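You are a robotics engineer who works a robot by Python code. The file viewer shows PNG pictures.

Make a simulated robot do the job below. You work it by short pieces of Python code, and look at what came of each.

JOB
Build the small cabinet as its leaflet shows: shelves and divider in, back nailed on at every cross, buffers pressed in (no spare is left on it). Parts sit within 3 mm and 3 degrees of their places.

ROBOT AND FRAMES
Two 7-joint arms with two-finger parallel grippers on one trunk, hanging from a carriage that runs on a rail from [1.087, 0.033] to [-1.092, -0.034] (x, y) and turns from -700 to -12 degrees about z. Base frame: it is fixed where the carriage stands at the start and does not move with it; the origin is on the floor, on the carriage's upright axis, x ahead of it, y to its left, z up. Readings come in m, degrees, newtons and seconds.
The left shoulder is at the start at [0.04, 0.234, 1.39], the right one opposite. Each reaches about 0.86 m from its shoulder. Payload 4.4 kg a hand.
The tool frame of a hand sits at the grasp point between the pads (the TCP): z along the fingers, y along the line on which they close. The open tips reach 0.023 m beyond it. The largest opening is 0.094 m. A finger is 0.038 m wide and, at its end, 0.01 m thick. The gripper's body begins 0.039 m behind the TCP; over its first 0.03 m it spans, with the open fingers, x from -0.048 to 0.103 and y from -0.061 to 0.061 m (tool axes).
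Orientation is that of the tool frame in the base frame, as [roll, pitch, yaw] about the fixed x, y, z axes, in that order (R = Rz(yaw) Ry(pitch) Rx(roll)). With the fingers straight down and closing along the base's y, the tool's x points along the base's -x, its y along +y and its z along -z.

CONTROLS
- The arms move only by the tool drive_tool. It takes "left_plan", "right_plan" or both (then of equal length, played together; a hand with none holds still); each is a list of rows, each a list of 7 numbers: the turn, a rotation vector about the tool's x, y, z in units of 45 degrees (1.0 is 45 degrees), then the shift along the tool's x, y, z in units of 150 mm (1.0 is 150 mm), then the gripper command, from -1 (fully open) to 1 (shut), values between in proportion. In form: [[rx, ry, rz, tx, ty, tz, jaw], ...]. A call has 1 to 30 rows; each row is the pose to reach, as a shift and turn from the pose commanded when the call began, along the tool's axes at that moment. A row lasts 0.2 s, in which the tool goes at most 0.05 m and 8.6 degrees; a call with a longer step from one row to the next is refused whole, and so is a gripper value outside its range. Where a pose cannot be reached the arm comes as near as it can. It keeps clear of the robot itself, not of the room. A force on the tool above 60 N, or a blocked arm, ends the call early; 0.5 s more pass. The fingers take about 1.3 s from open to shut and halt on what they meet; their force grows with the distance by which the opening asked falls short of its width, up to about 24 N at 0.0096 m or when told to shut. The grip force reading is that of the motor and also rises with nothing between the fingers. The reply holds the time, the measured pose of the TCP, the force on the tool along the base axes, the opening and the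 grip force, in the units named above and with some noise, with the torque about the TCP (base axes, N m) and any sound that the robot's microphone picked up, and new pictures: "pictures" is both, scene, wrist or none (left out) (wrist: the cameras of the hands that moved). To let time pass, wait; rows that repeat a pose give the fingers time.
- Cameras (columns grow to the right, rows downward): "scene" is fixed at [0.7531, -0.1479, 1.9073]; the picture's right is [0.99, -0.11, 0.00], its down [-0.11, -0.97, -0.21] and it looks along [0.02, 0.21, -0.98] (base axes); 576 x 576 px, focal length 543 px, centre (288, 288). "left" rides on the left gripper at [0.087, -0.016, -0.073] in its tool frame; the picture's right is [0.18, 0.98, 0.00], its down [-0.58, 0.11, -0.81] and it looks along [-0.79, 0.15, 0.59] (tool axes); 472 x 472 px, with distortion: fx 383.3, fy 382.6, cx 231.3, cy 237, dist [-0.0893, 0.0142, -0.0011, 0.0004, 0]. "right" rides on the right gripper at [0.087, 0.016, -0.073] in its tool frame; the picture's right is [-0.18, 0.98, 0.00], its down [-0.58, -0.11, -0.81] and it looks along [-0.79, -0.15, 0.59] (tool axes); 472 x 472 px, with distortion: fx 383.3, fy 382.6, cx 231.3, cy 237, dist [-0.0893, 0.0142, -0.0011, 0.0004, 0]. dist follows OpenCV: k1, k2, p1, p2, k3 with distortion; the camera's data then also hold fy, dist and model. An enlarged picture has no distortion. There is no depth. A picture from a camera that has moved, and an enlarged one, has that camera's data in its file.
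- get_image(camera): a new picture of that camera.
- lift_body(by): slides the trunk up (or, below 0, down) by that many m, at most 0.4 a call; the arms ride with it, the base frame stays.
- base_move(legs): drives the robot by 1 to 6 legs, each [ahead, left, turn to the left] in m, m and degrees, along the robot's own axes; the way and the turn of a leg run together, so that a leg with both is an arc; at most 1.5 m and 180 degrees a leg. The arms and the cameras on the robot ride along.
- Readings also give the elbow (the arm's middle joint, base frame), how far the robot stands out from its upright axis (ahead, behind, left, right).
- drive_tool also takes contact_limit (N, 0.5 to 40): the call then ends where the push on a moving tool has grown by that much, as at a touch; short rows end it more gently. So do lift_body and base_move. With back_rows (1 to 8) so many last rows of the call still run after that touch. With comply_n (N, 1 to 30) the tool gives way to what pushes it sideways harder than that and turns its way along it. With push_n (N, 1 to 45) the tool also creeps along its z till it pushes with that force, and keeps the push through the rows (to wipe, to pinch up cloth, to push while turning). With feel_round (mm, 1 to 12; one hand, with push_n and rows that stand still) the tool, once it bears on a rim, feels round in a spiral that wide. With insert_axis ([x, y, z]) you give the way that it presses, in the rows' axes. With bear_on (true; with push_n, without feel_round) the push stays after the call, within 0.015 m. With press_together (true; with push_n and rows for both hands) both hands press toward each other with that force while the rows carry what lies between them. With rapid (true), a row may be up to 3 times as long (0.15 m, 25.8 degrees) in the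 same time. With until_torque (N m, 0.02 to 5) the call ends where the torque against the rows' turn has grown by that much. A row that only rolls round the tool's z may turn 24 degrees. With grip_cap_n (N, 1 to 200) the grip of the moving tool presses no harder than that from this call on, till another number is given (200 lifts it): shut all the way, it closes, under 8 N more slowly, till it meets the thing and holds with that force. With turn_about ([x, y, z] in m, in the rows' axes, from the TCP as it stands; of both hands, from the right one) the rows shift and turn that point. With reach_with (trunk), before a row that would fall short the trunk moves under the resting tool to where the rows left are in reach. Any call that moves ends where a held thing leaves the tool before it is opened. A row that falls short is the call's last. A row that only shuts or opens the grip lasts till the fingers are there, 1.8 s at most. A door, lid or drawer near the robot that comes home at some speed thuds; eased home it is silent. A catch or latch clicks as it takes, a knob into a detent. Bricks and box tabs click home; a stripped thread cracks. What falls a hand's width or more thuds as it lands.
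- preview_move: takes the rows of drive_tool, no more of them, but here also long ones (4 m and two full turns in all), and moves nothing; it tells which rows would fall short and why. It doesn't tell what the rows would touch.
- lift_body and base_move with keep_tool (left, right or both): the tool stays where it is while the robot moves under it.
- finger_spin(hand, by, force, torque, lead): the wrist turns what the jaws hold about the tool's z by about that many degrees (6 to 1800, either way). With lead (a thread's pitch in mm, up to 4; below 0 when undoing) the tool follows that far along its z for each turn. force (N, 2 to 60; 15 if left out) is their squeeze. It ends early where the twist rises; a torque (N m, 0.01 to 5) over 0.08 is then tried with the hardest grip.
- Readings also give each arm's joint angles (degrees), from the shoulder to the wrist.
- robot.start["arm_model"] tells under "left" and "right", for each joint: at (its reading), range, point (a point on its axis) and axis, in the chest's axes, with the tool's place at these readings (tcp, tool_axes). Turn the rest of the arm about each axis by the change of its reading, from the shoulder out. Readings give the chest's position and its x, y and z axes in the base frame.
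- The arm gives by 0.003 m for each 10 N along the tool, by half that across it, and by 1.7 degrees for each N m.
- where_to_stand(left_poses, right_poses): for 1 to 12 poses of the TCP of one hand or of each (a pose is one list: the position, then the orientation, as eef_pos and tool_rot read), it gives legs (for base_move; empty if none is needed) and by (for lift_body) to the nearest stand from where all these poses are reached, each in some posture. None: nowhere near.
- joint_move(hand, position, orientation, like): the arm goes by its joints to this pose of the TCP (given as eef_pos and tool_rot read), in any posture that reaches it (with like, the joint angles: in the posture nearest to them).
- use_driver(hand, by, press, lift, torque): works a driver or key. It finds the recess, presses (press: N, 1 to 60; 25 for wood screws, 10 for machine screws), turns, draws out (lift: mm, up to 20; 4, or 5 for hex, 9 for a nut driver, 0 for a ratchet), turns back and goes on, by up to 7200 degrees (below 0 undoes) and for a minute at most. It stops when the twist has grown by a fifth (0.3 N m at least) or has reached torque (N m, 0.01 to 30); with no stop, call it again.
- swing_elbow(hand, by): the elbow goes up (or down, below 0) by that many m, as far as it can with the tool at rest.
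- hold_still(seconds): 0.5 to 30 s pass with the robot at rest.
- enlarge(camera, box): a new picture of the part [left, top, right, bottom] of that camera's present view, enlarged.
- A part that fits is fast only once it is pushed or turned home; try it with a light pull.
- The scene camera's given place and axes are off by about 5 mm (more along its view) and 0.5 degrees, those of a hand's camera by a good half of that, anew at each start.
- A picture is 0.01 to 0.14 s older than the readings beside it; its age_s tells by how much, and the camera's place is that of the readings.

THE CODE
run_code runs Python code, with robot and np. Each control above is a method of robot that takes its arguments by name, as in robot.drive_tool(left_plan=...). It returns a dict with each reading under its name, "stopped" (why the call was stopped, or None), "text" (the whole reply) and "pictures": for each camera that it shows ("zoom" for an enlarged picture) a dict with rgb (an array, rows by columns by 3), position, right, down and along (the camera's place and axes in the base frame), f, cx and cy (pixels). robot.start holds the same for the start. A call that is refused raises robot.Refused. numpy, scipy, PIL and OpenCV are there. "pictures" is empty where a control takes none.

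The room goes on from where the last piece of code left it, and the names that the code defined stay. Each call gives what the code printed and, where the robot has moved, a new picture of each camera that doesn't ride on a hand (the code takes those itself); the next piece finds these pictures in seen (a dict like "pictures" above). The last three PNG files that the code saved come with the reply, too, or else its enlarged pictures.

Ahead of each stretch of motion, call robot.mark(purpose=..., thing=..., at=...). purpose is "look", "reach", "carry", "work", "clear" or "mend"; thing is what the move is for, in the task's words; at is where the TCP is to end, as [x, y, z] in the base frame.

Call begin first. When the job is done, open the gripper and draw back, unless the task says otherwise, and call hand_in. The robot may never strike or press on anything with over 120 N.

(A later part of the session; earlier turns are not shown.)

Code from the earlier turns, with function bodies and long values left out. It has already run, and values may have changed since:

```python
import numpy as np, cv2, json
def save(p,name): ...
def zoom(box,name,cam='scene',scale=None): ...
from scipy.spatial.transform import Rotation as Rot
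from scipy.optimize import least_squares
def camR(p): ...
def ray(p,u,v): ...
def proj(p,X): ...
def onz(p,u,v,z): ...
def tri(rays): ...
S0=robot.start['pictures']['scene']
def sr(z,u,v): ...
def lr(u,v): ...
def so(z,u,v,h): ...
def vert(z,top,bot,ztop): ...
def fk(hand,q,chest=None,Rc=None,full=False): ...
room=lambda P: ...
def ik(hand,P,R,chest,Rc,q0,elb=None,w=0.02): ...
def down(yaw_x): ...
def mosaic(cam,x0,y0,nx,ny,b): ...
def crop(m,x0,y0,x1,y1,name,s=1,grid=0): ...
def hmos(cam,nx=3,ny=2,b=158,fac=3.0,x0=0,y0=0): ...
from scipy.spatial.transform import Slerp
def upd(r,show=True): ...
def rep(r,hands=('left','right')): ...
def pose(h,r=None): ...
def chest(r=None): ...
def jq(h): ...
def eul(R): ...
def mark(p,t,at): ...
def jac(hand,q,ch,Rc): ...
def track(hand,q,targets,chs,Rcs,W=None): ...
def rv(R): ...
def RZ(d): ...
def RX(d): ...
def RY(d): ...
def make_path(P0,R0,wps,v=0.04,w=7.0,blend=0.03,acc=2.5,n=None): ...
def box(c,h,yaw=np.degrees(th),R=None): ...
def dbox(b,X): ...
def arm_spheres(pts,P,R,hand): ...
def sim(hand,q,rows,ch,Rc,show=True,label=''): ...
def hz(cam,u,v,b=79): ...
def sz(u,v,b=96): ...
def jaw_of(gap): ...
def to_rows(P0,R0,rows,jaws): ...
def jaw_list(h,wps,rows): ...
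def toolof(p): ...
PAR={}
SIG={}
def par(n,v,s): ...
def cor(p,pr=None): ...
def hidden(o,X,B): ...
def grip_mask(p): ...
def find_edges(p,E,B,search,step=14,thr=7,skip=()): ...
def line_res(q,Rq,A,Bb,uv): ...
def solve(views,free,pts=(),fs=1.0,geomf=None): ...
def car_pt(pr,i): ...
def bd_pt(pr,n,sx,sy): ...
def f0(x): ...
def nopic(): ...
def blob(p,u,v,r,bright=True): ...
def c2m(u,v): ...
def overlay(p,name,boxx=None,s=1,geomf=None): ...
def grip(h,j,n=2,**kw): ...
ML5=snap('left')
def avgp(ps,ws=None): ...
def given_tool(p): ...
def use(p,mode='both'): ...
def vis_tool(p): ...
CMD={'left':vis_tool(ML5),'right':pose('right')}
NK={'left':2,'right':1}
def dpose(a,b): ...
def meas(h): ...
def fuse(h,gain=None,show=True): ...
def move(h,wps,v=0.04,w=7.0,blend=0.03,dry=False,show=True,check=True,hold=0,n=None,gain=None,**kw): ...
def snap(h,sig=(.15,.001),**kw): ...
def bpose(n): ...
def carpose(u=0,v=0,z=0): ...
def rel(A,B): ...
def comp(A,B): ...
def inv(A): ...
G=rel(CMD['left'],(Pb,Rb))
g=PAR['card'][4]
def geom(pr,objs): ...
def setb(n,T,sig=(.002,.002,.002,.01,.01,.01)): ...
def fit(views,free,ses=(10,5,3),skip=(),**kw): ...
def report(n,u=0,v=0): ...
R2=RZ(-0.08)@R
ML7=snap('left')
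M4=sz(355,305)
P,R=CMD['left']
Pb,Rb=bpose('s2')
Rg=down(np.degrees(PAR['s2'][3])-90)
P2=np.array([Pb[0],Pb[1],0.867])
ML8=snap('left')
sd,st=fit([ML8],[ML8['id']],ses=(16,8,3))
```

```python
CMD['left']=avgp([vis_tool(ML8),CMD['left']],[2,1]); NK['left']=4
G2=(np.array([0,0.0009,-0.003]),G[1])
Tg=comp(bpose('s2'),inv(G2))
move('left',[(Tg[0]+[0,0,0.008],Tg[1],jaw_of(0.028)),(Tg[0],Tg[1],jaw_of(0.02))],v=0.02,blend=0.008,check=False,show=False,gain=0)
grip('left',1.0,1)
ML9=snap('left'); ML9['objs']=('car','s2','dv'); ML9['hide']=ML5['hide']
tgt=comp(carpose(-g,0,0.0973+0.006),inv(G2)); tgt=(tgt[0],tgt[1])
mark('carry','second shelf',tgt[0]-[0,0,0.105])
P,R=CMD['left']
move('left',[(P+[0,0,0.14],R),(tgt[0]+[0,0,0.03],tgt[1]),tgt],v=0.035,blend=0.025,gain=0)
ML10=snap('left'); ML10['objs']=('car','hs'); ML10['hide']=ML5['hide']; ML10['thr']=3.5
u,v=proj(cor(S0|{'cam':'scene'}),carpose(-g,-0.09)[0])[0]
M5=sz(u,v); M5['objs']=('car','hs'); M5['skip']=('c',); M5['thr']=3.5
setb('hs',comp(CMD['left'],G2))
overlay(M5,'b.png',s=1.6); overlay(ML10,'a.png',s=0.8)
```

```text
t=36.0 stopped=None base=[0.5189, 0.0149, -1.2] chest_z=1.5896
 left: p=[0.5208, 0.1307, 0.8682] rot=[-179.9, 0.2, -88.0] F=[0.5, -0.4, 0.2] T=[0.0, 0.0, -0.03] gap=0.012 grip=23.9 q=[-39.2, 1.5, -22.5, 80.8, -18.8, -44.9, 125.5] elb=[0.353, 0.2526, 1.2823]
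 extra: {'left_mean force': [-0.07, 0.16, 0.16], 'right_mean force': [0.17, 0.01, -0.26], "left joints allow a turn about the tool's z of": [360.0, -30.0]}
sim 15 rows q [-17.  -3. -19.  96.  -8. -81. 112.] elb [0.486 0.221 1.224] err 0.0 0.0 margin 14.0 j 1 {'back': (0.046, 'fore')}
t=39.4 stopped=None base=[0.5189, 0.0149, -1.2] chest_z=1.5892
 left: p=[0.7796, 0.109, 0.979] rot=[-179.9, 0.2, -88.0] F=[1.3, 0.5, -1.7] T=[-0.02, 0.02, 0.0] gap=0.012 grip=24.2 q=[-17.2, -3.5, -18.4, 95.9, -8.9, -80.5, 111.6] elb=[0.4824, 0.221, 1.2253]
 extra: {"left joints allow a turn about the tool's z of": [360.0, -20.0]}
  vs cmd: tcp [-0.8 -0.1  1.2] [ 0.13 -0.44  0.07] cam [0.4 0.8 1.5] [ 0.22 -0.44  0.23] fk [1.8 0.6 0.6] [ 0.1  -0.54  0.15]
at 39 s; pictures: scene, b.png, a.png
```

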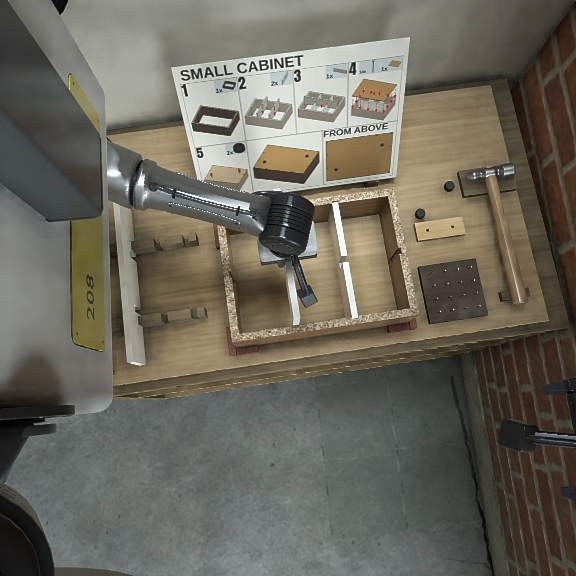

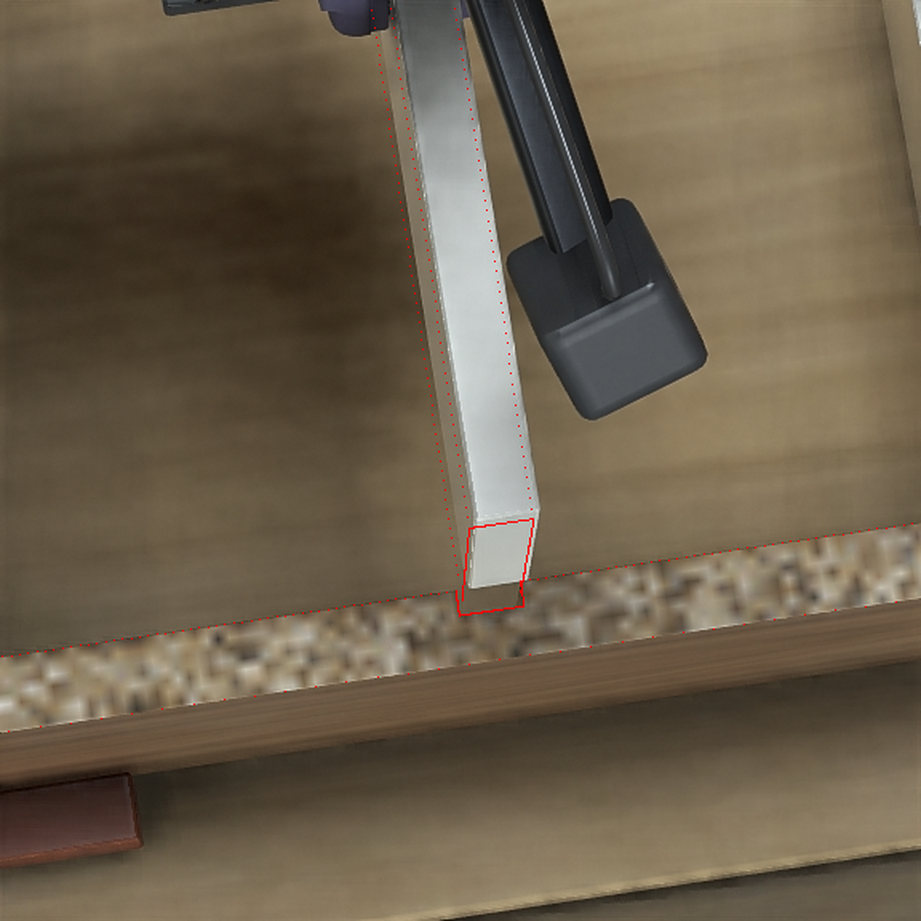

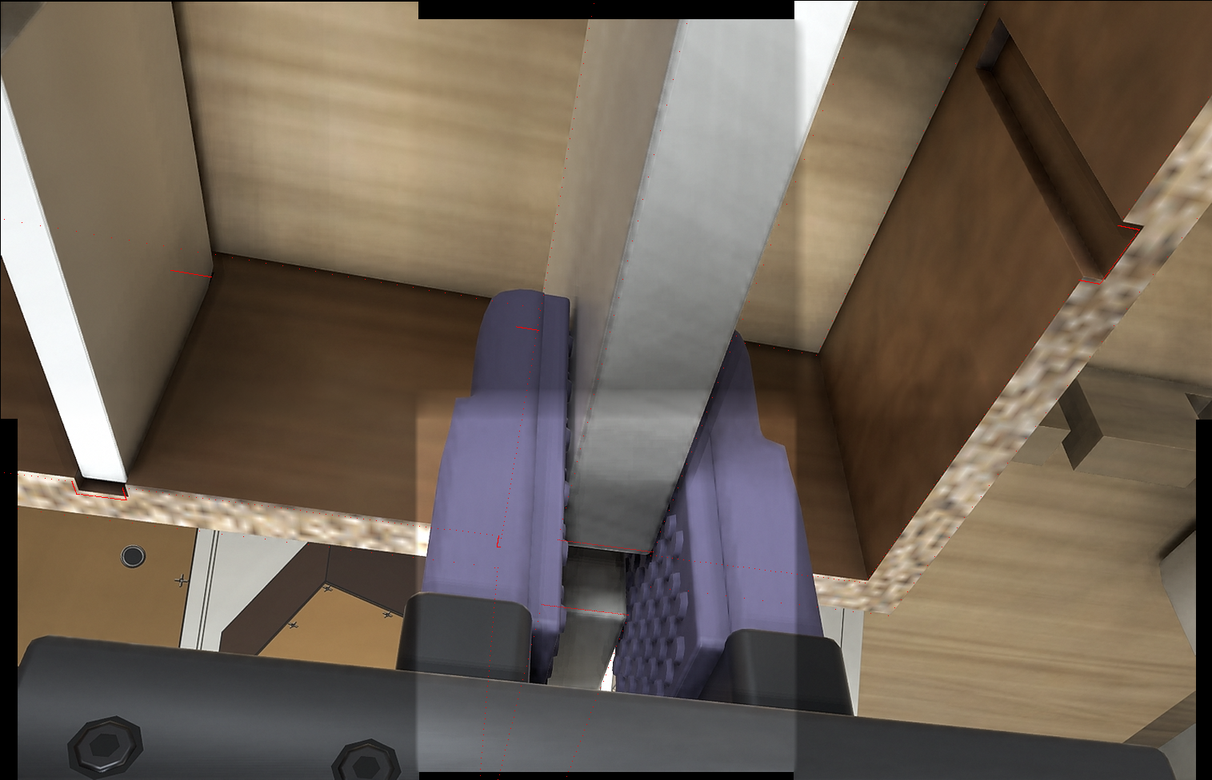

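```python
setb('hsA',carpose(g,-0.001,-0.001),sig=(.002,.002,.002,.005,.005,.005))
M6=mosaic('scene',288,168,1,2,96); M6['objs']=('car','hsA'); M6['skip']=('c',); M6['thr']=4
ML10['objs']=('car','hs','hsA'); M5['hide']=[[(0,0),(576,0),(576,270),(330,270),(290,30),(0,30)]]
SIG['bh']=(np.array([0.097]),np.array([0.0005])); PAR['bh']=np.array([0.097])
sd,st=fit([ML10,M5,M6],['hs','hsA','bh',ML10['id']],ses=(12,6,3)); print(st,sd['hs'],sd['hsA'],PAR['bh'])
report('hs',-g); report('hsA',g); print('vis tool vs cmd',dpose(vis_tool(ML10),CMD['left'])); T=rel(vis_tool(ML10),bpose('hs')); print('shelf in tool',T[0],eul(T[1]))
T=rel(carpose(-g),comp(vis_tool(ML10),G2)); print('by G2',T[0]*1000,eul(T[1]))
overlay(M6,'b.png'); overlay(ML10,'a.png',s=0.8)
```

```text
[(283, 0.16, 0.41), (49, 0.76, 0.89), (137, 0.19, 0.25)] [0.0001 0.0001 0.0001 0.0009 0.0009 0.0024] [0.0001 0.0001 0.0004 0.001  0.0012 0.0035] [0.0972]
hs in groove frame: top [  1.2   0.9 104.7] rot [ 0.42 -0.04  0.01] lower corners [array([   1.3, -117.1,    6.6]), array([  1.3, 120.3,   8.3])]
hsA in groove frame: top [ 0.1 -0.2 -2.9] rot [-0.23  0.09 -0.04] lower corners [array([  -0.1, -119.3,  -99.6]), array([   0.1,  118. , -100.6])]
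vis tool vs cmd (array([0.5, 1.3, 1.4]), array([ 0.07, -0.34,  0.13]))
shelf in tool [ 0.0004  0.0002 -0.003 ] [-179.724541069263, 0.04274971945631807, -89.79731233695962]
by G2 [  0.4776   1.2672 104.6911] [0.056711610661382264, -0.3413441568574005, 0.1341733685395053]
at 39 s; pictures: b.png, a.png
```

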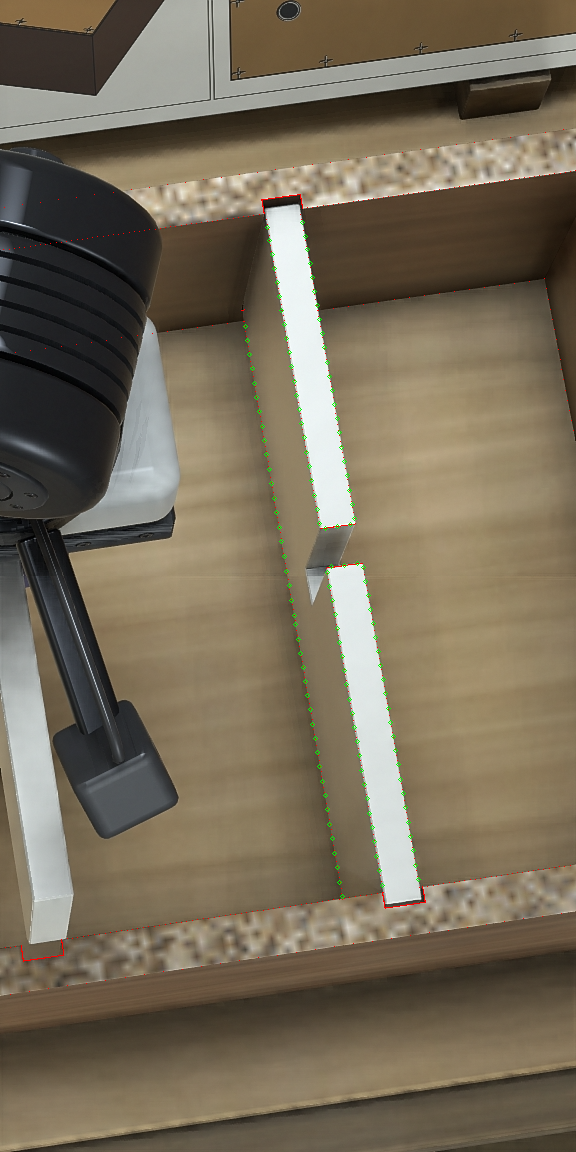

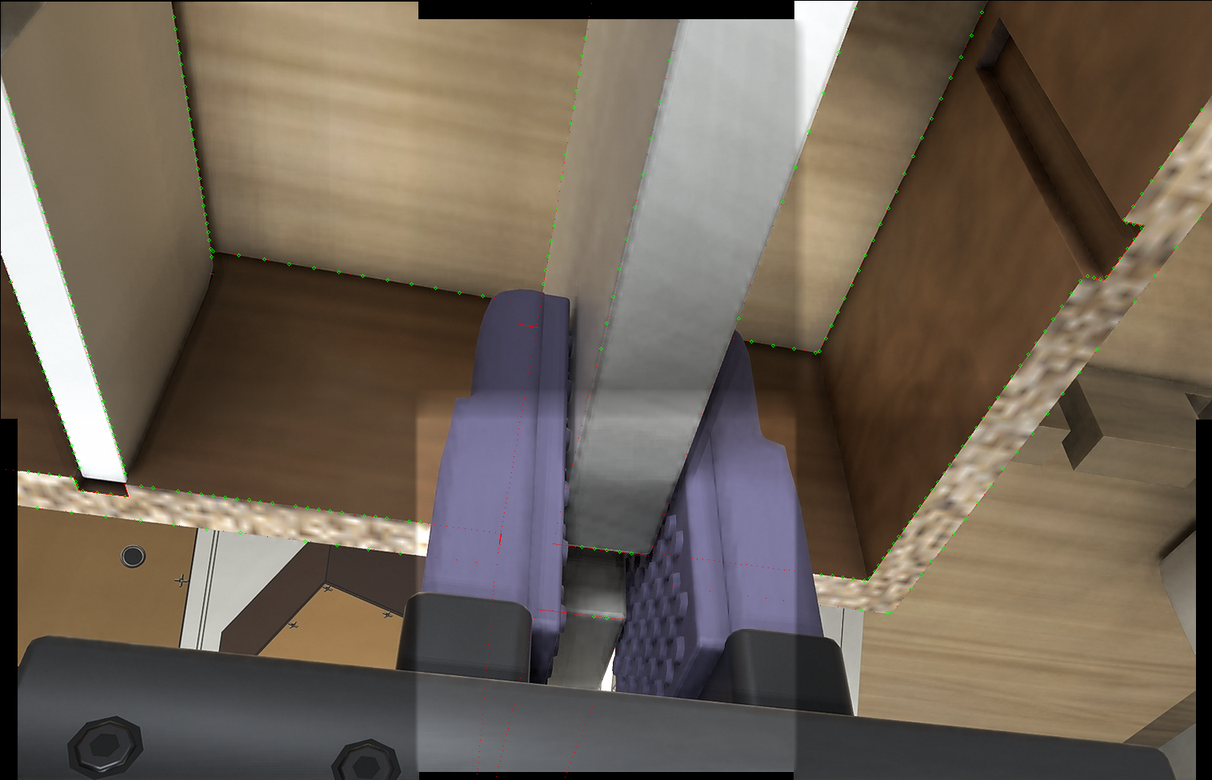

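```python
P,R=CMD['left']; R2=RX(-0.15)@R; P2=P+np.array([-0.0012,-0.0011,0])
r=move('left',[(P2-[0,0,0.002],R2),(P2-[0,0,0.111],R2)],v=0.005,blend=0.001,check=False,contact_limit=9,gain=0)
M7=mosaic('scene',240,168,1,2,96); save(M7,'a.png')
```

```text
t=41.9 stopped=stopped in row 10 (left hand): the force on the tool changed by as much as was asked; the commanded pose now lies on the row's line, as far along as the tool got base=[0.5189, 0.0149, -1.2] chest_z=1.589
 left: p=[0.7772, 0.1083, 0.9478] rot=[179.5, 0.3, -87.9] F=[-1.0, 0.1, -1.9] T=[-0.02, -0.01, -0.01] gap=0.012 grip=24.0 q=[-16.1, -4.2, -17.7, 89.2, -9.0, -75.7, 111.8] elb=[0.4911, 0.2147, 1.2227]
 extra: {"left joints allow a turn about the tool's z of": [360.0, -20.0], 'stopped in row 10 (left hand)': "the force on the tool changed by as much as was asked; the commanded pose now lies on the row's line, as far along as the tool got"}
  vs cmd: tcp [-2.   0.3 81. ] [0.36 0.17 0.17] cam [-1.8  0.8 80.2] [0.33 0.25 0.31] fk [-1.1 -0.9 80.5] [0.24 0.17 0.19]
at 42 s; pictures: scene, a.png
```

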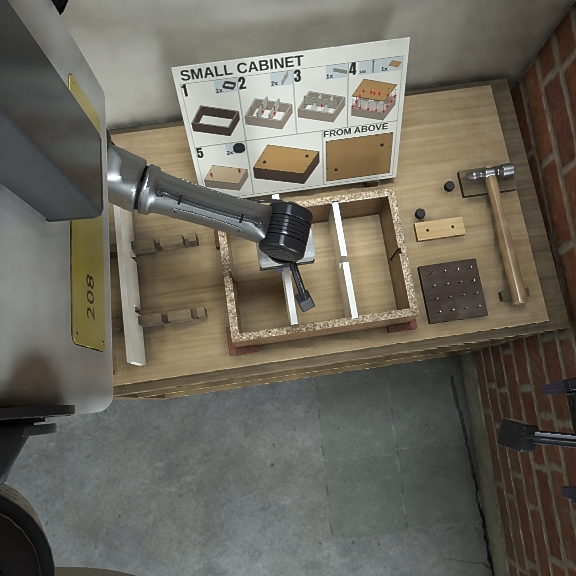

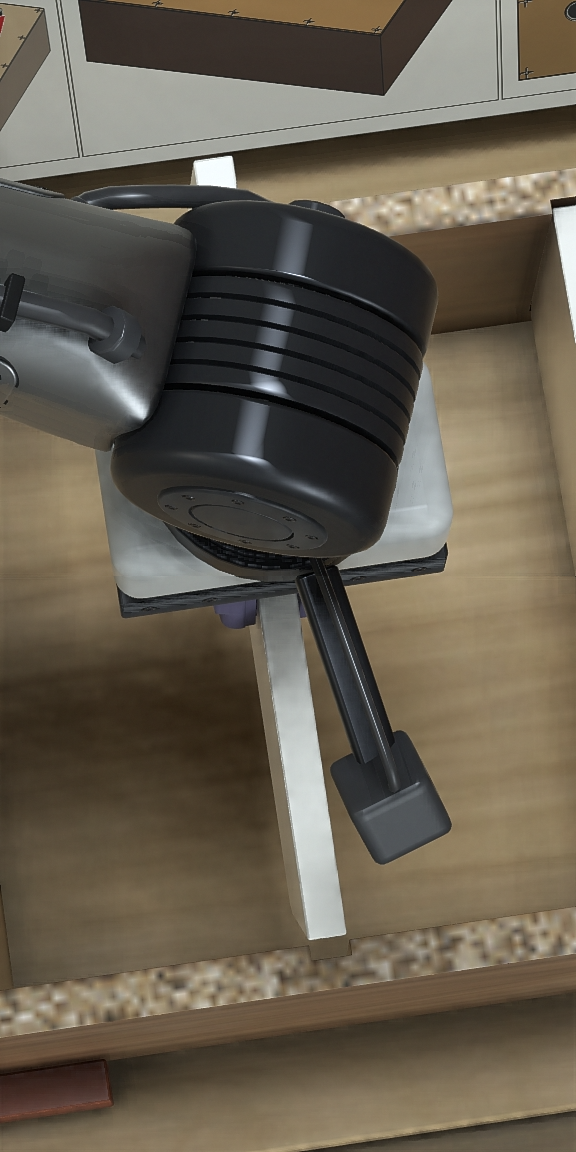

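```python
ML11=snap('left'); ML11['objs']=('car','hs','hsA'); ML11['hide']=ML5['hide']; ML11['thr']=3.5
M7['objs']=('car','hs'); M7['skip']=('c',); M7['thr']=3.5; M7['hide']=[[(0,175),(440,195),(460,600),(460,870),(330,870),(310,630),(0,630)]]
def f1(x):
    T=(x[:3],Rot.from_euler('xyz',x[3:]).as_matrix()); l=PAR['bd'][0]; t_=0.0058
    X=np.array([T[0]+T[1]@p_ for p_ in [(-t_,l,0),(t_,l,0),(-t_,-l,0),(t_,-l,0)]])
    T0=comp(CMD['left'],G2)
    return np.r_[(proj(cor(M7),X)-[(192,160),(232,156),(308,939),(346,935)]).ravel(),(x[:3]-T0[0])*500,x[4]*100]
T0=comp(CMD['left'],G2); s=least_squares(f1,np.r_[T0[0],0.15,0,0.032]); print(s.x,np.degrees(s.x[3:]),s.fun)
setb('hs',(s.x[:3],Rot.from_euler('xyz',s.x[3:]).as_matrix()),sig=(.003,.003,.003,.02,.02,.05))
sd,st=fit([ML11,M7],['hs',ML11['id']],ses=(25,12,6,3)); print(st,sd['hs']); report('hs',-g)
print('vis tool vs cmd',dpose(vis_tool(ML11),CMD['left'])); T=rel(vis_tool(ML11),bpose('hs')); print('shelf in tool',T[0],eul(T[1]))
overlay(M7,'b.png'); overlay(ML11,'a.png')
```

```text
[0.7769 0.1046 0.9509 0.2224 0.0001 0.0369] [12.7402  0.0063  2.1164] [ 0.9977  0.8251 -0.8944 -0.5716 -0.0391  0.5942 -0.1381 -1.1204  0.2641 -1.9221  0.2308  0.0109]
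[(230, 0.31, 0.69), (49, 1.23, 1.18)] [0.0001 0.0001 0.0001 0.0007 0.0007 0.004 ]
hs in groove frame: top [-2.7 -5.1 72.9] rot [16.16  0.25  0.37] lower corners [array([ -2.7, -92. , -53.5]), array([ -3.9, 135.9,  12.6])]
vis tool vs cmd (array([ 0.5, -0.2,  0.8]), array([-0.03,  0.17,  0.04]))
shelf in tool [ 0.0044  0.001  -0.0023] [-164.10232718248784, 0.46098635732196264, -90.01448089304165]
at 42 s; pictures: b.png, a.png
```

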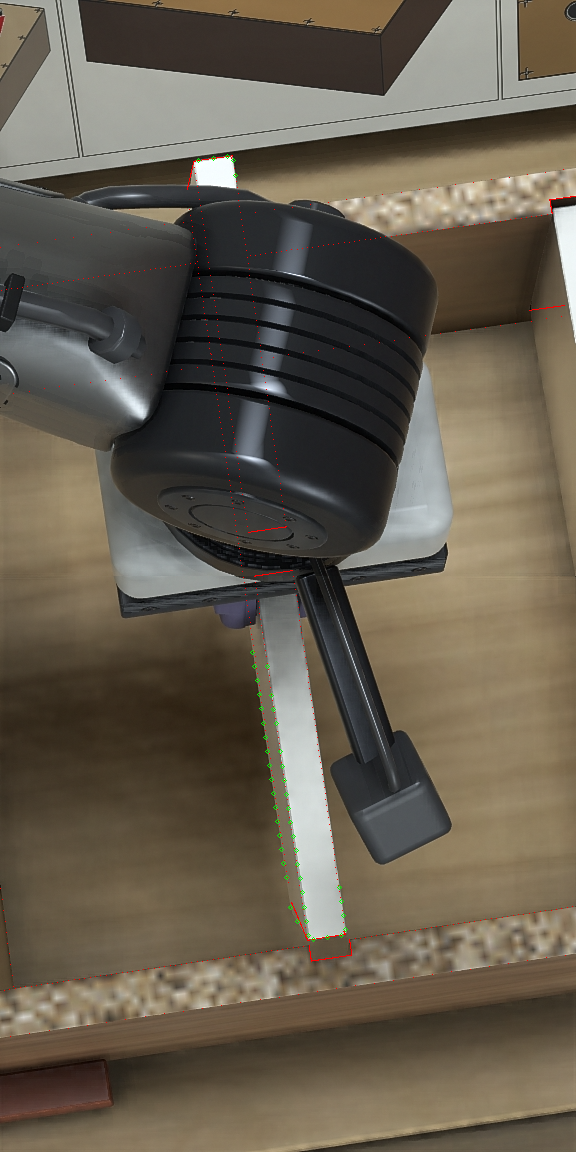

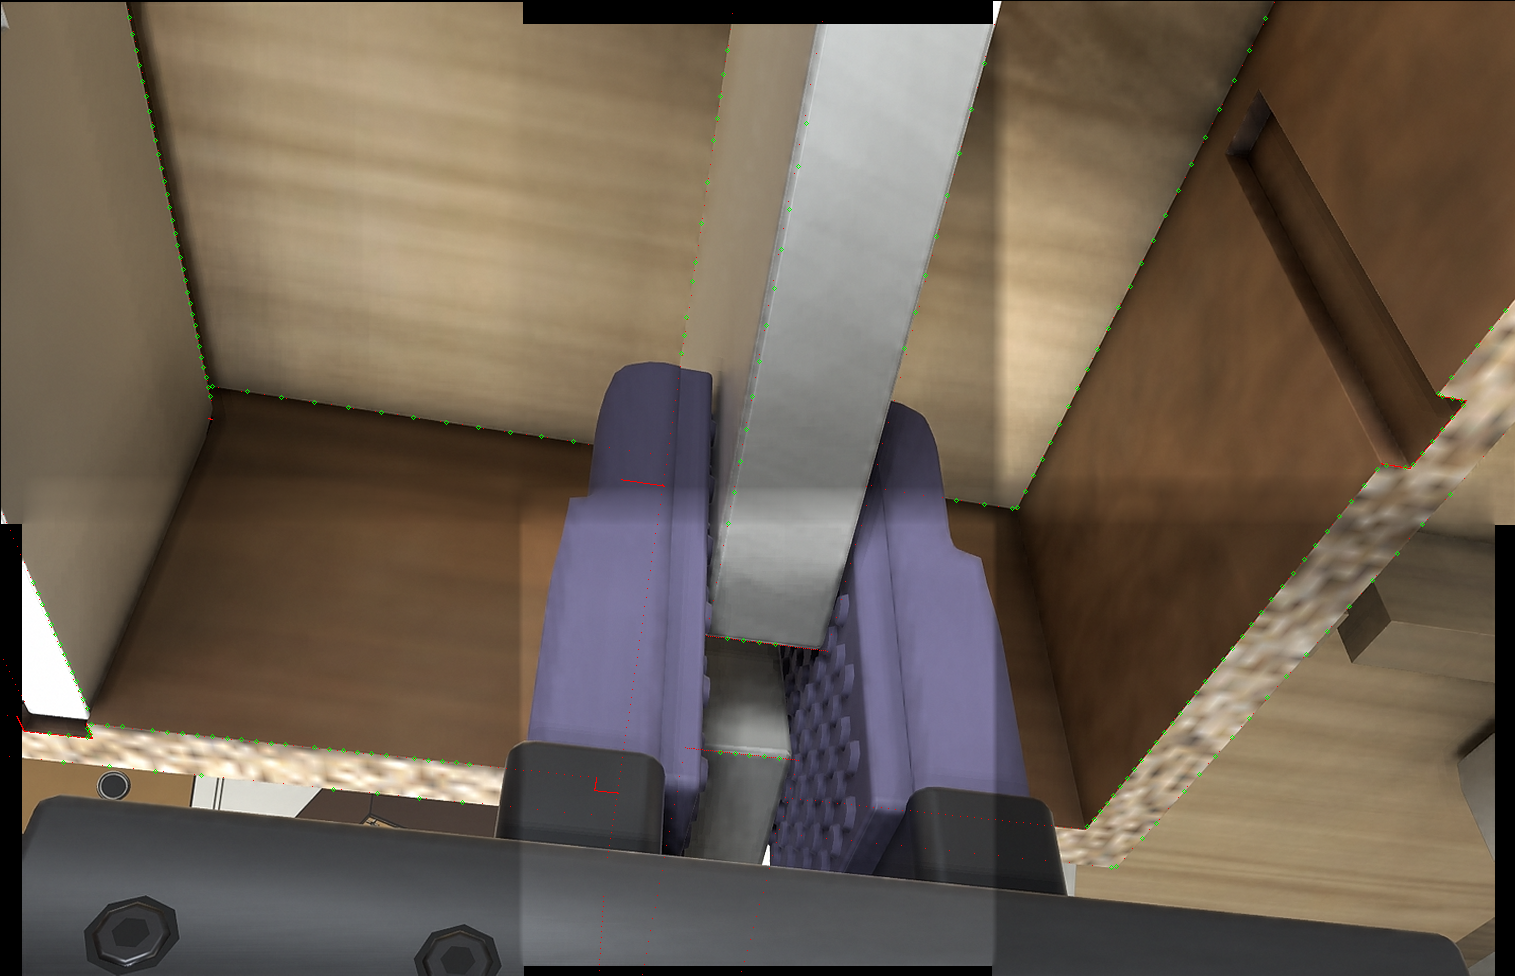

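```python
CMD['left']=vis_tool(ML11); NK['left']=4
G3=rel(CMD['left'],bpose('hs')); print(G3[0],eul(G3[1]))
hb=0.096
T2=comp(carpose(-g,0,hb+0.026),inv(G3)); T3=comp(carpose(-g,0,hb+0.005),inv(G3))
P,R=CMD['left']; Rm=Slerp([0,1],Rot.from_matrix([R,T2[1]]))(0.35).as_matrix()
wps=[(P+[0.002,0,0.042],Rm),T2,T3]
for row in make_path(P,R,wps,v=0.012,w=4,blend=0.004):
    T=rel(carpose(-g),comp(row[:2],G3)); print([((T[0]+T[1]@[0,s*0.1187,-hb])*1000).round(0).tolist() for s in (-1,1)])
move('left',wps,v=0.012,w=4,blend=0.004,dry=True)
```

```text
[ 0.0044  0.001  -0.0023] [-164.10232718248784, 0.46098635732196264, -90.01448089304165]
[[-3.0, -93.0, -50.0], [-4.0, 135.0, 15.0]]
[[-2.0, -95.0, -42.0], [-3.0, 134.0, 20.0]]
[[-2.0, -98.0, -28.0], [-3.0, 133.0, 27.0]]
[[-1.0, -101.0, -15.0], [-2.0, 131.0, 35.0]]
[[-1.0, -104.0, -1.0], [-2.0, 129.0, 41.0]]
[[-0.0, -110.0, 8.0], [-1.0, 126.0, 37.0]]
[[-0.0, -115.0, 17.0], [-0.0, 122.0, 31.0]]
[[-0.0, -118.0, 24.0], [-0.0, 119.0, 24.0]]
[[0.0, -119.0, 14.0], [0.0, 119.0, 14.0]]
[[0.0, -119.0, 7.0], [0.0, 119.0, 7.0]]
[[0.0, -119.0, 5.0], [0.0, 119.0, 5.0]]
sim 11 rows q [-19.  -1. -13.  97.  11. -75. 102.] elb [0.477 0.236 1.225] err 0.0 0.0 margin 19.0 j 2 {}
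at 42 s; pictures: none, as the robot has not moved
```

```python
mark('mend','second shelf',T3[0])
move('left',wps,v=0.012,w=4,blend=0.004,check=False,gain=0)
ML12=snap('left'); ML12['objs']=('car','hs','hsA'); ML12['hide']=ML5['hide']; ML12['thr']=3.5
M8=mosaic('scene',240,168,1,2,96); M8['objs']=('car','hs'); M8['skip']=('c',); M8['thr']=3.5
setb('hs',comp(CMD['left'],G3)); overlay(M8,'b.png'); overlay(ML12,'a.png',s=0.8)
```

```text
t=44.4 stopped=None base=[0.5189, 0.0149, -1.2] chest_z=1.5892
 left: p=[0.7819, 0.1125, 0.975] rot=[179.9, -16.1, -88.5] F=[-0.9, -0.5, -1.4] T=[0.01, -0.01, -0.01] gap=0.012 grip=24.0 q=[-18.4, -1.1, -12.8, 96.4, 10.9, -74.8, 101.9] elb=[0.4759, 0.2369, 1.2277]
 extra: {"left joints allow a turn about the tool's z of": [360.0, -30.0]}
  vs cmd: tcp [ 1.6 -0.2 -0.1] [-0.19 -0.35 -0.24] cam [1.5 1.1 0.6] [-0.05 -0.51 -0.18] fk [ 2.   1.  -0.8] [-0.16 -0.48 -0.29]
at 44 s; pictures: scene, b.png, a.png
```

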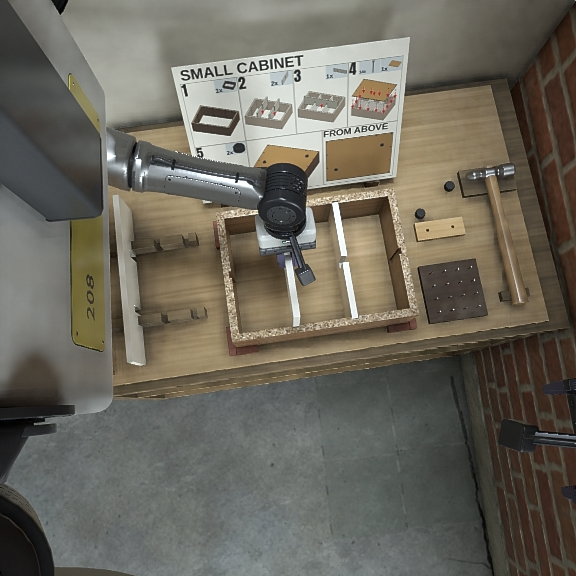

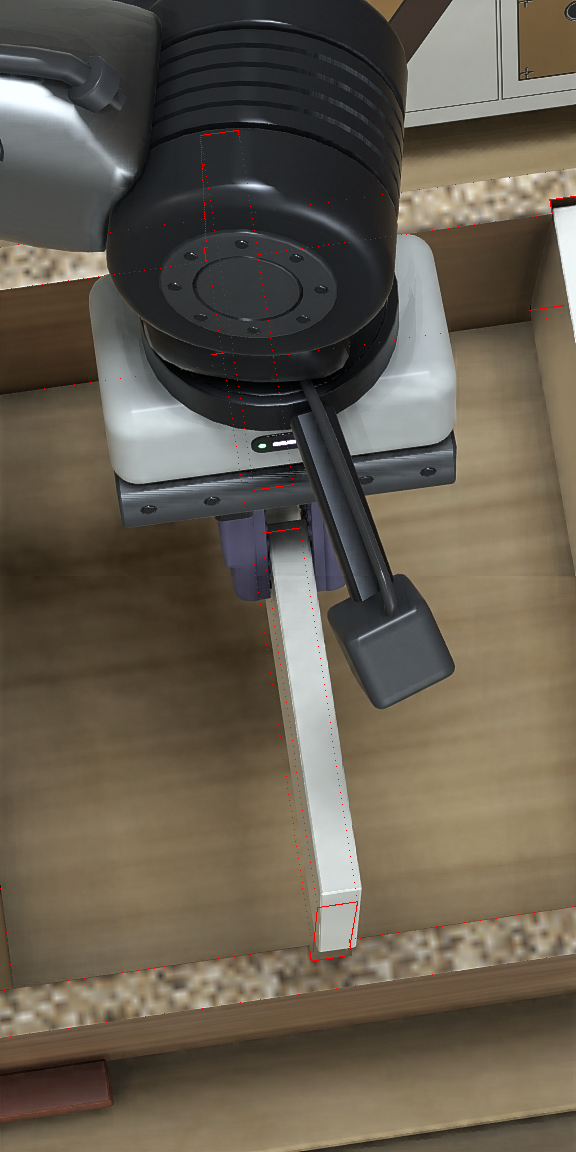

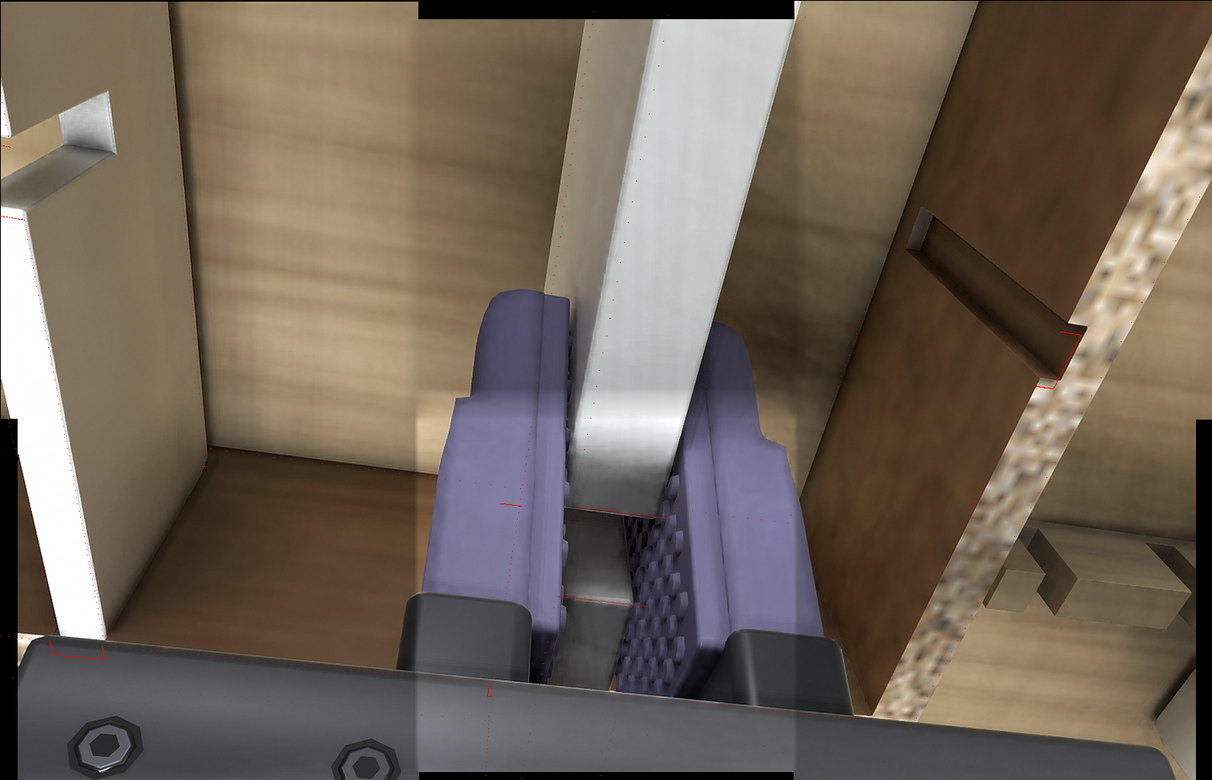

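```python
M8['hide']=[[(0,0),(470,0),(470,720),(335,720),(320,600),(0,600)]]
PAR['bh']=np.array([0.095]); SIG['bh']=(np.array([0.095]),np.array([0.0007]))
ML12['skip']=('hst','hss','hsv','hsb','hse')
sd,st=fit([ML12],[ML12['id']],ses=(14,6,3)); print(st,'vis tool vs cmd',dpose(vis_tool(ML12),CMD['left']))
ML12['skip']=()
setb('hs',comp(vis_tool(ML12),(G3[0],G3[1]@RX(-2.0))),sig=(.003,.003,.003,.02,.02,.05))
sd,st=fit([ML12,M8],['hs','bh',ML12['id']],ses=(20,10,5,3)); print(st,sd['hs'],PAR['bh']); report('hs',-g)
T=rel(vis_tool(ML12),bpose('hs')); print('shelf in tool',T[0],eul(T[1]))
overlay(M8,'b.png',(240,480,440,1000),2); overlay(ML12,'a.png')
```

```text
[(216, 0.37, 0.78)] vis tool vs cmd (array([0.9, 2.5, 0.3]), array([-0.25, -0.56, -0.27]))
[(262, 0.17, 0.43), (56, 0.51, 0.6)] [0.0001 0.0001 0.0002 0.001  0.0008 0.0031] [0.0965]
hs in groove frame: top [  2.    2.2 101.8] rot [-2.34 -0.09 -0.37] lower corners [array([   1.4, -120.3,   10.2]), array([  2.9, 116.8,   0.5])]
shelf in tool [ 0.005   0.0002 -0.0027] [-166.17407090150445, 0.11512205539349901, -89.9772021698119]
at 44 s; pictures: b.png, a.png
```

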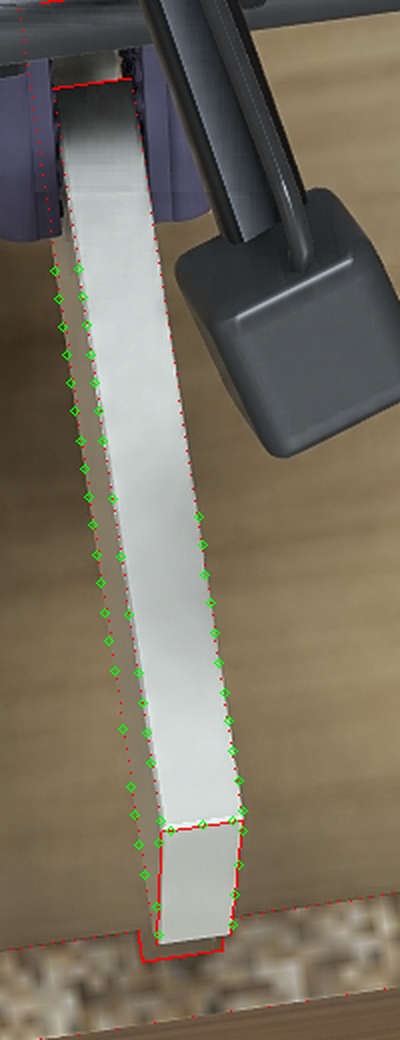

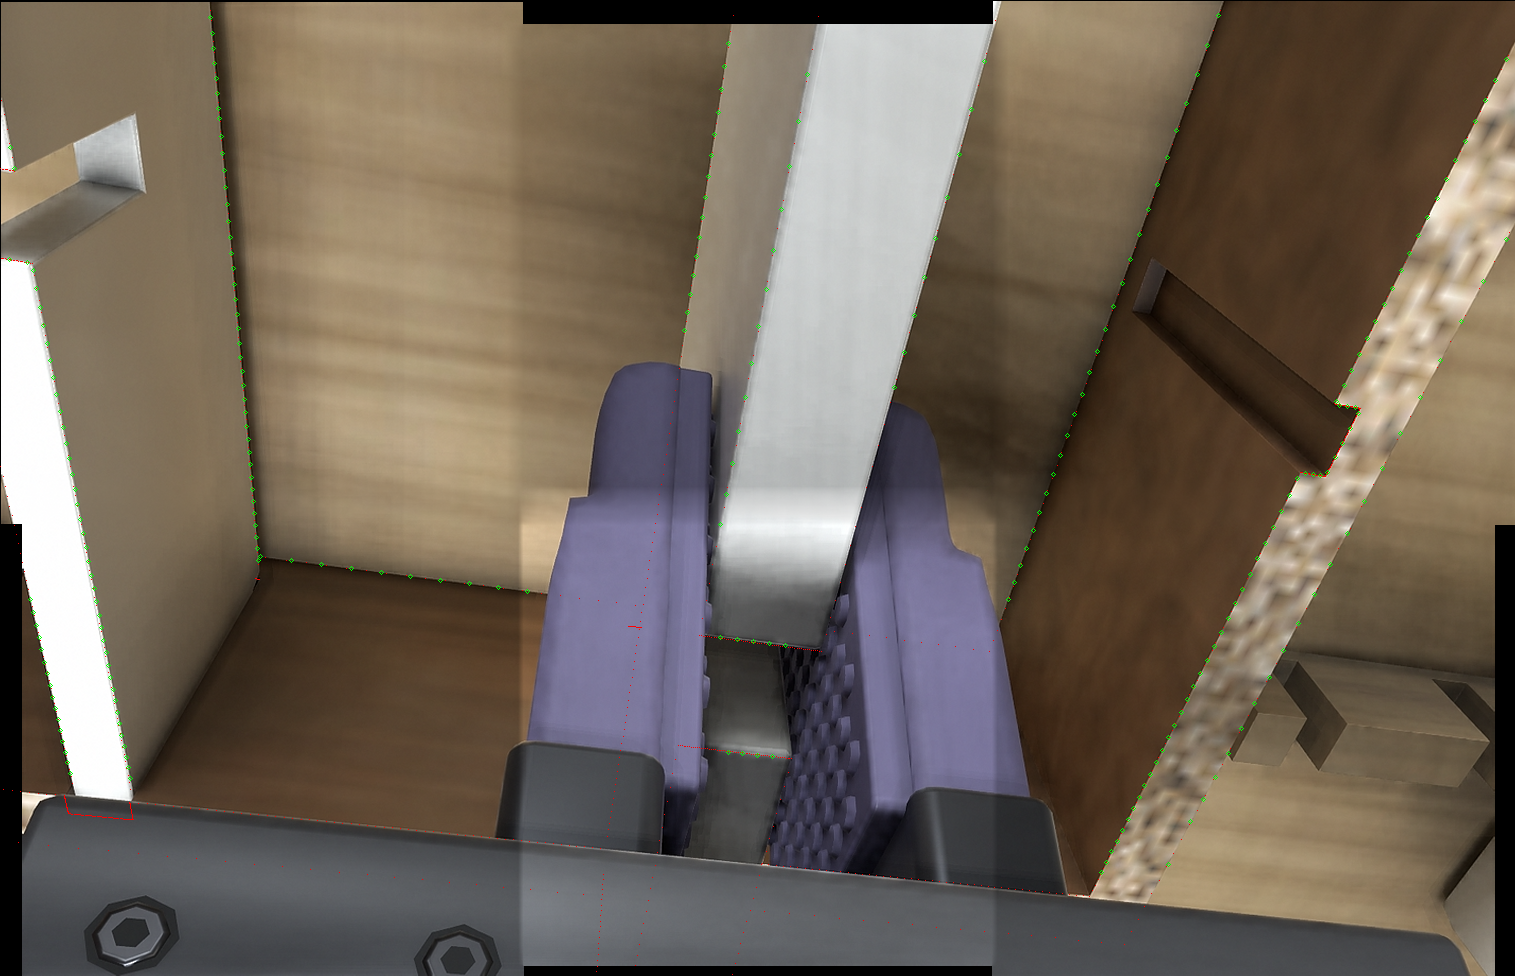

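```python
G3=rel(vis_tool(ML12),bpose('hs')); hb=0.0955
CMD['left']=vis_tool(ML12)
T3=comp(carpose(-g,0,hb+0.003),inv(G3))
move('left',[T3],n=4,check=False,gain=0,hold=1)
def check_board(n,Gx,u0,v0,scene_box,hide,extra=('hsA',),ses=(12,6,3)):
    p=snap('left'); p['objs']=('car',n)+extra; p['hide']=ML5['hide']; p['thr']=3.5
    m=mosaic('scene',*scene_box,96); m['objs']=('car',n); m['skip']=('c',); m['thr']=3.5; m['hide']=hide
    setb(n,comp(CMD['left'],Gx)); p['skip']=tuple(n+c_ for c_ in 'tsvbe')
    sd,st=fit([p],[p['id']],ses=(14,6,3)); print(st,'vis tool vs cmd',dpose(vis_tool(p),CMD['left'])); p['skip']=()
    setb(n,comp(vis_tool(p),Gx),sig=(.001,.001,.001,.005,.005,.02)); print('by grip:',end=' '); report(n,u0,v0)
    sd,st=fit([p,m],[n,p['id']],ses=ses); print(st); report(n,u0,v0)
    T=rel(vis_tool(p),bpose(n)); print('board in tool',T[0],np.round(eul(T[1]),2))
    return p,m
PAR['bh']=np.array([hb])
ML13,M9=check_board('hs',G3,-g,0,(240,168,1,2),M8['hide'])
overlay(M9,'b.png',(240,780,440,1000),4)
```

```text
t=45.5 stopped=None base=[0.5189, 0.0149, -1.2] chest_z=1.5892
 left: p=[0.7782, 0.1111, 0.9711] rot=[-179.7, -14.0, -88.3] F=[1.2, 0.3, -2.2] T=[-0.04, -0.08, -0.1] gap=0.012 grip=23.9 q=[-18.8, -1.6, -13.4, 96.2, 8.0, -74.4, 103.1] elb=[0.4714, 0.2316, 1.2266]
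 extra: {"left joints allow a turn about the tool's z of": [360.0, -20.0]}
  vs cmd: tcp [-1.4 -2.1 -1.1] [-0.16 -0.41 -0.08] cam [-1.4 -0.8  0.1] [-0.18 -0.33 -0.06] fk [-0.6 -0.8 -0.8] [-0.19 -0.4  -0.17]
[(199, 0.38, 0.62)] vis tool vs cmd (array([-1.7,  1.1, -0. ]), array([-0.35, -0.33, -0.03]))
by grip: hs in groove frame: top [-1.7  1.1 98.5] rot [-0.36 -0.32 -0.03] lower corners [array([  -1.3, -118.1,    3.8]), array([ -1.1, 119.2,   2.3])]
[(244, 0.31, 0.67), (68, 0.6, 1.09)]
hs in groove frame: top [-1.5  1.3 98.8] rot [-0.25 -0.28 -0.04] lower corners [array([  -1.1, -117.8,    3.8]), array([ -0.9, 119.5,   2.8])]
board in tool [ 0.0051  0.0002 -0.0028] [-165.99    0.11  -89.9 ]
at 46 s; pictures: scene, b.png
```

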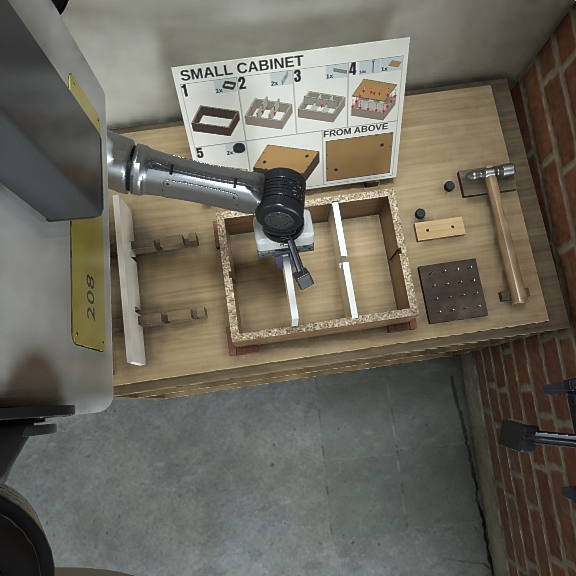

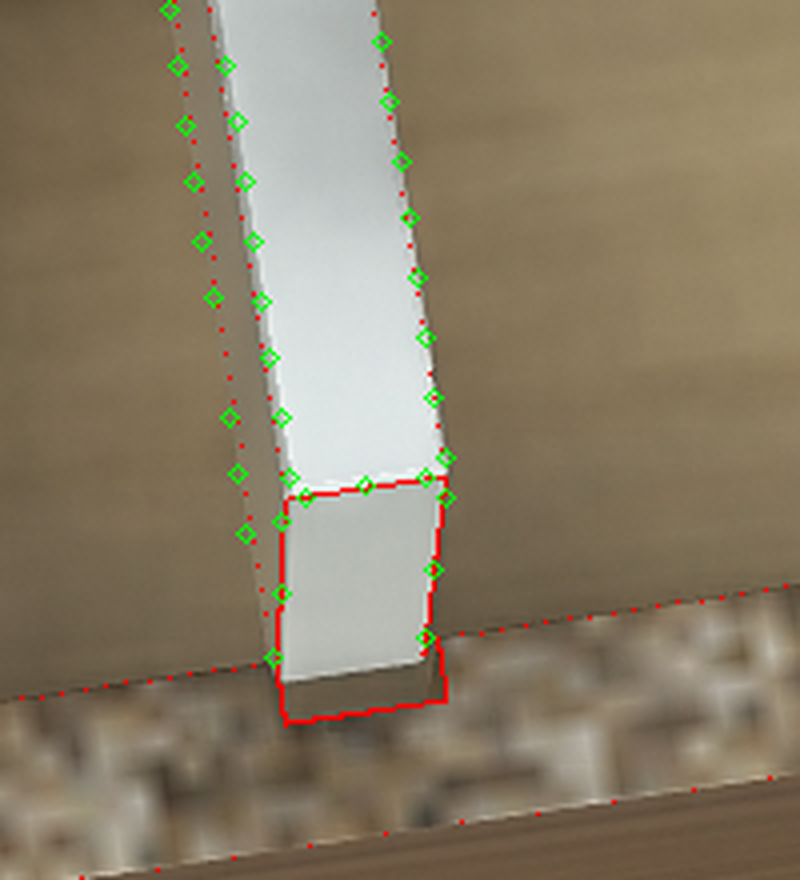

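```python
P,R=CMD['left']
move('left',[(P+np.array([0.0006,-0.0009,-0.0025]),R)],n=3,check=False,gain=0,hold=1)
ML14,M10=check_board('hs',G3,-g,0,(240,168,1,2),M8['hide'])
overlay(M10,'b.png',(240,780,440,1000),4)
```

```text
t=46.4 stopped=None base=[0.5189, 0.0149, -1.2] chest_z=1.5892
 left: p=[0.7784, 0.1097, 0.9699] rot=[-180.0, -14.0, -88.1] F=[0.0, -0.1, -1.3] T=[0.0, 0.0, -0.01] gap=0.012 grip=24.0 q=[-18.5, -1.8, -13.4, 95.5, 7.9, -74.2, 103.3] elb=[0.4771, 0.2331, 1.2248]
 extra: {"left joints allow a turn about the tool's z of": [360.0, -20.0]}
  vs cmd: tcp [-1.8 -2.6  0.2] [-0.17 -0.12  0.05] cam [-1.7 -1.4 -0.4] [-0.12 -0.11  0.18] fk [-0.4 -1.3 -0.7] [-0.17 -0.19  0.04]
[(191, 0.33, 0.6)] vis tool vs cmd (array([-1.4,  0.5, -0. ]), array([-0.3 , -0.18,  0.12]))
by grip: hs in groove frame: top [-0.9 -0.4 96. ] rot [-0.3  -0.17  0.12] lower corners [array([  -0.3, -119.6,    1.1]), array([ -0.8, 117.8,  -0.1])]
[(236, 0.24, 0.6), (70, 0.8, 1.06)]
hs in groove frame: top [-0.9 -0.4 96.2] rot [-0.14 -0.23  0.07] lower corners [array([  -0.4, -119.3,    1. ]), array([ -0.7, 118.1,   0.4])]
board in tool [ 0.0051  0.0002 -0.0029] [-165.97    0.13  -89.9 ]
at 46 s; pictures: scene, b.png
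```

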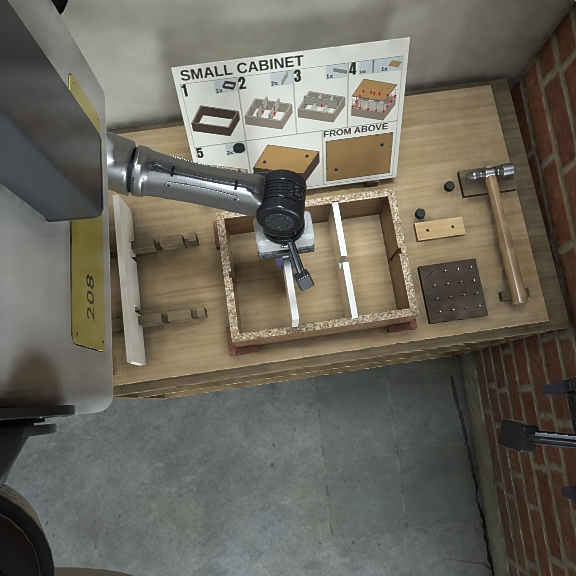

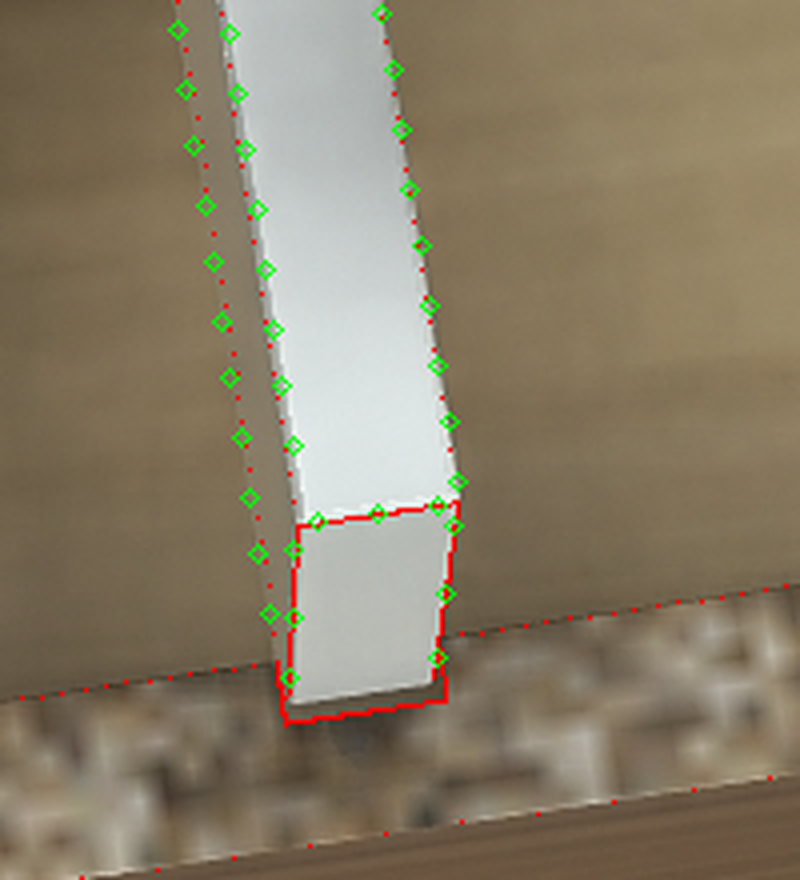

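```python
P,R=CMD['left']; mark('work','second shelf',P-[0,0,0.098])
P2=P+np.array([0.0005,0.0001,0])
r=move('left',[(P2-[0,0,0.001],R),(P2-[0,0,0.010],R)],v=0.0015,blend=0.0005,check=False,contact_limit=3,gain=0)
ML15,M11=check_board('hs',G3,-g,0,(240,168,1,2),M8['hide'])
overlay(M11,'b.png',(240,780,440,1000),4)
```

```text
t=49.0 stopped=stopped in row 10 (left hand): the force on the tool changed by as much as was asked; the commanded pose now lies on the row's line, as far along as the tool got base=[0.5189, 0.0149, -1.2] chest_z=1.5892
 left: p=[0.7791, 0.1105, 0.9624] rot=[-180.0, -14.0, -88.1] F=[-0.9, -0.9, -1.2] T=[0.01, -0.02, 0.0] gap=0.012 grip=24.5 q=[-18.0, -2.0, -13.2, 93.6, 8.0, -72.8, 102.9] elb=[0.4808, 0.2306, 1.2252]
 extra: {"left joints allow a turn about the tool's z of": [360.0, -20.0], 'stopped in row 10 (left hand)': "the force on the tool changed by as much as was asked; the commanded pose now lies on the row's line, as far along as the tool got"}
  vs cmd: tcp [-1.6 -1.9  2.7] [-0.17 -0.12  0.05] cam [-0.6 -1.4  1.8] [-0.1  -0.17  0.18] fk [ 0.1 -2.1  1.1] [-0.24 -0.24  0.06]
[(175, 0.29, 0.54)] vis tool vs cmd (array([ 0.1,  1.5, -0.4]), array([-0.11, -0.03, -0.02]))
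by grip: hs in groove frame: top [ 0.1 -0.9 87.9] rot [-0.25 -0.17  0.1 ] lower corners [array([   0.6, -120. ,   -7.1]), array([  0.2, 117.3,  -8.1])]
[(220, 0.24, 0.55), (65, 0.73, 1.07)]
hs in groove frame: top [ 0.1 -0.7 88. ] rot [-0.15 -0.2   0.04] lower corners [array([   0.6, -119.6,   -7.2]), array([  0.4, 117.7,  -7.8])]
board in tool [ 0.005   0.0002 -0.0027] [-165.99    0.1   -89.87]
at 49 s; pictures: scene, b.png
```

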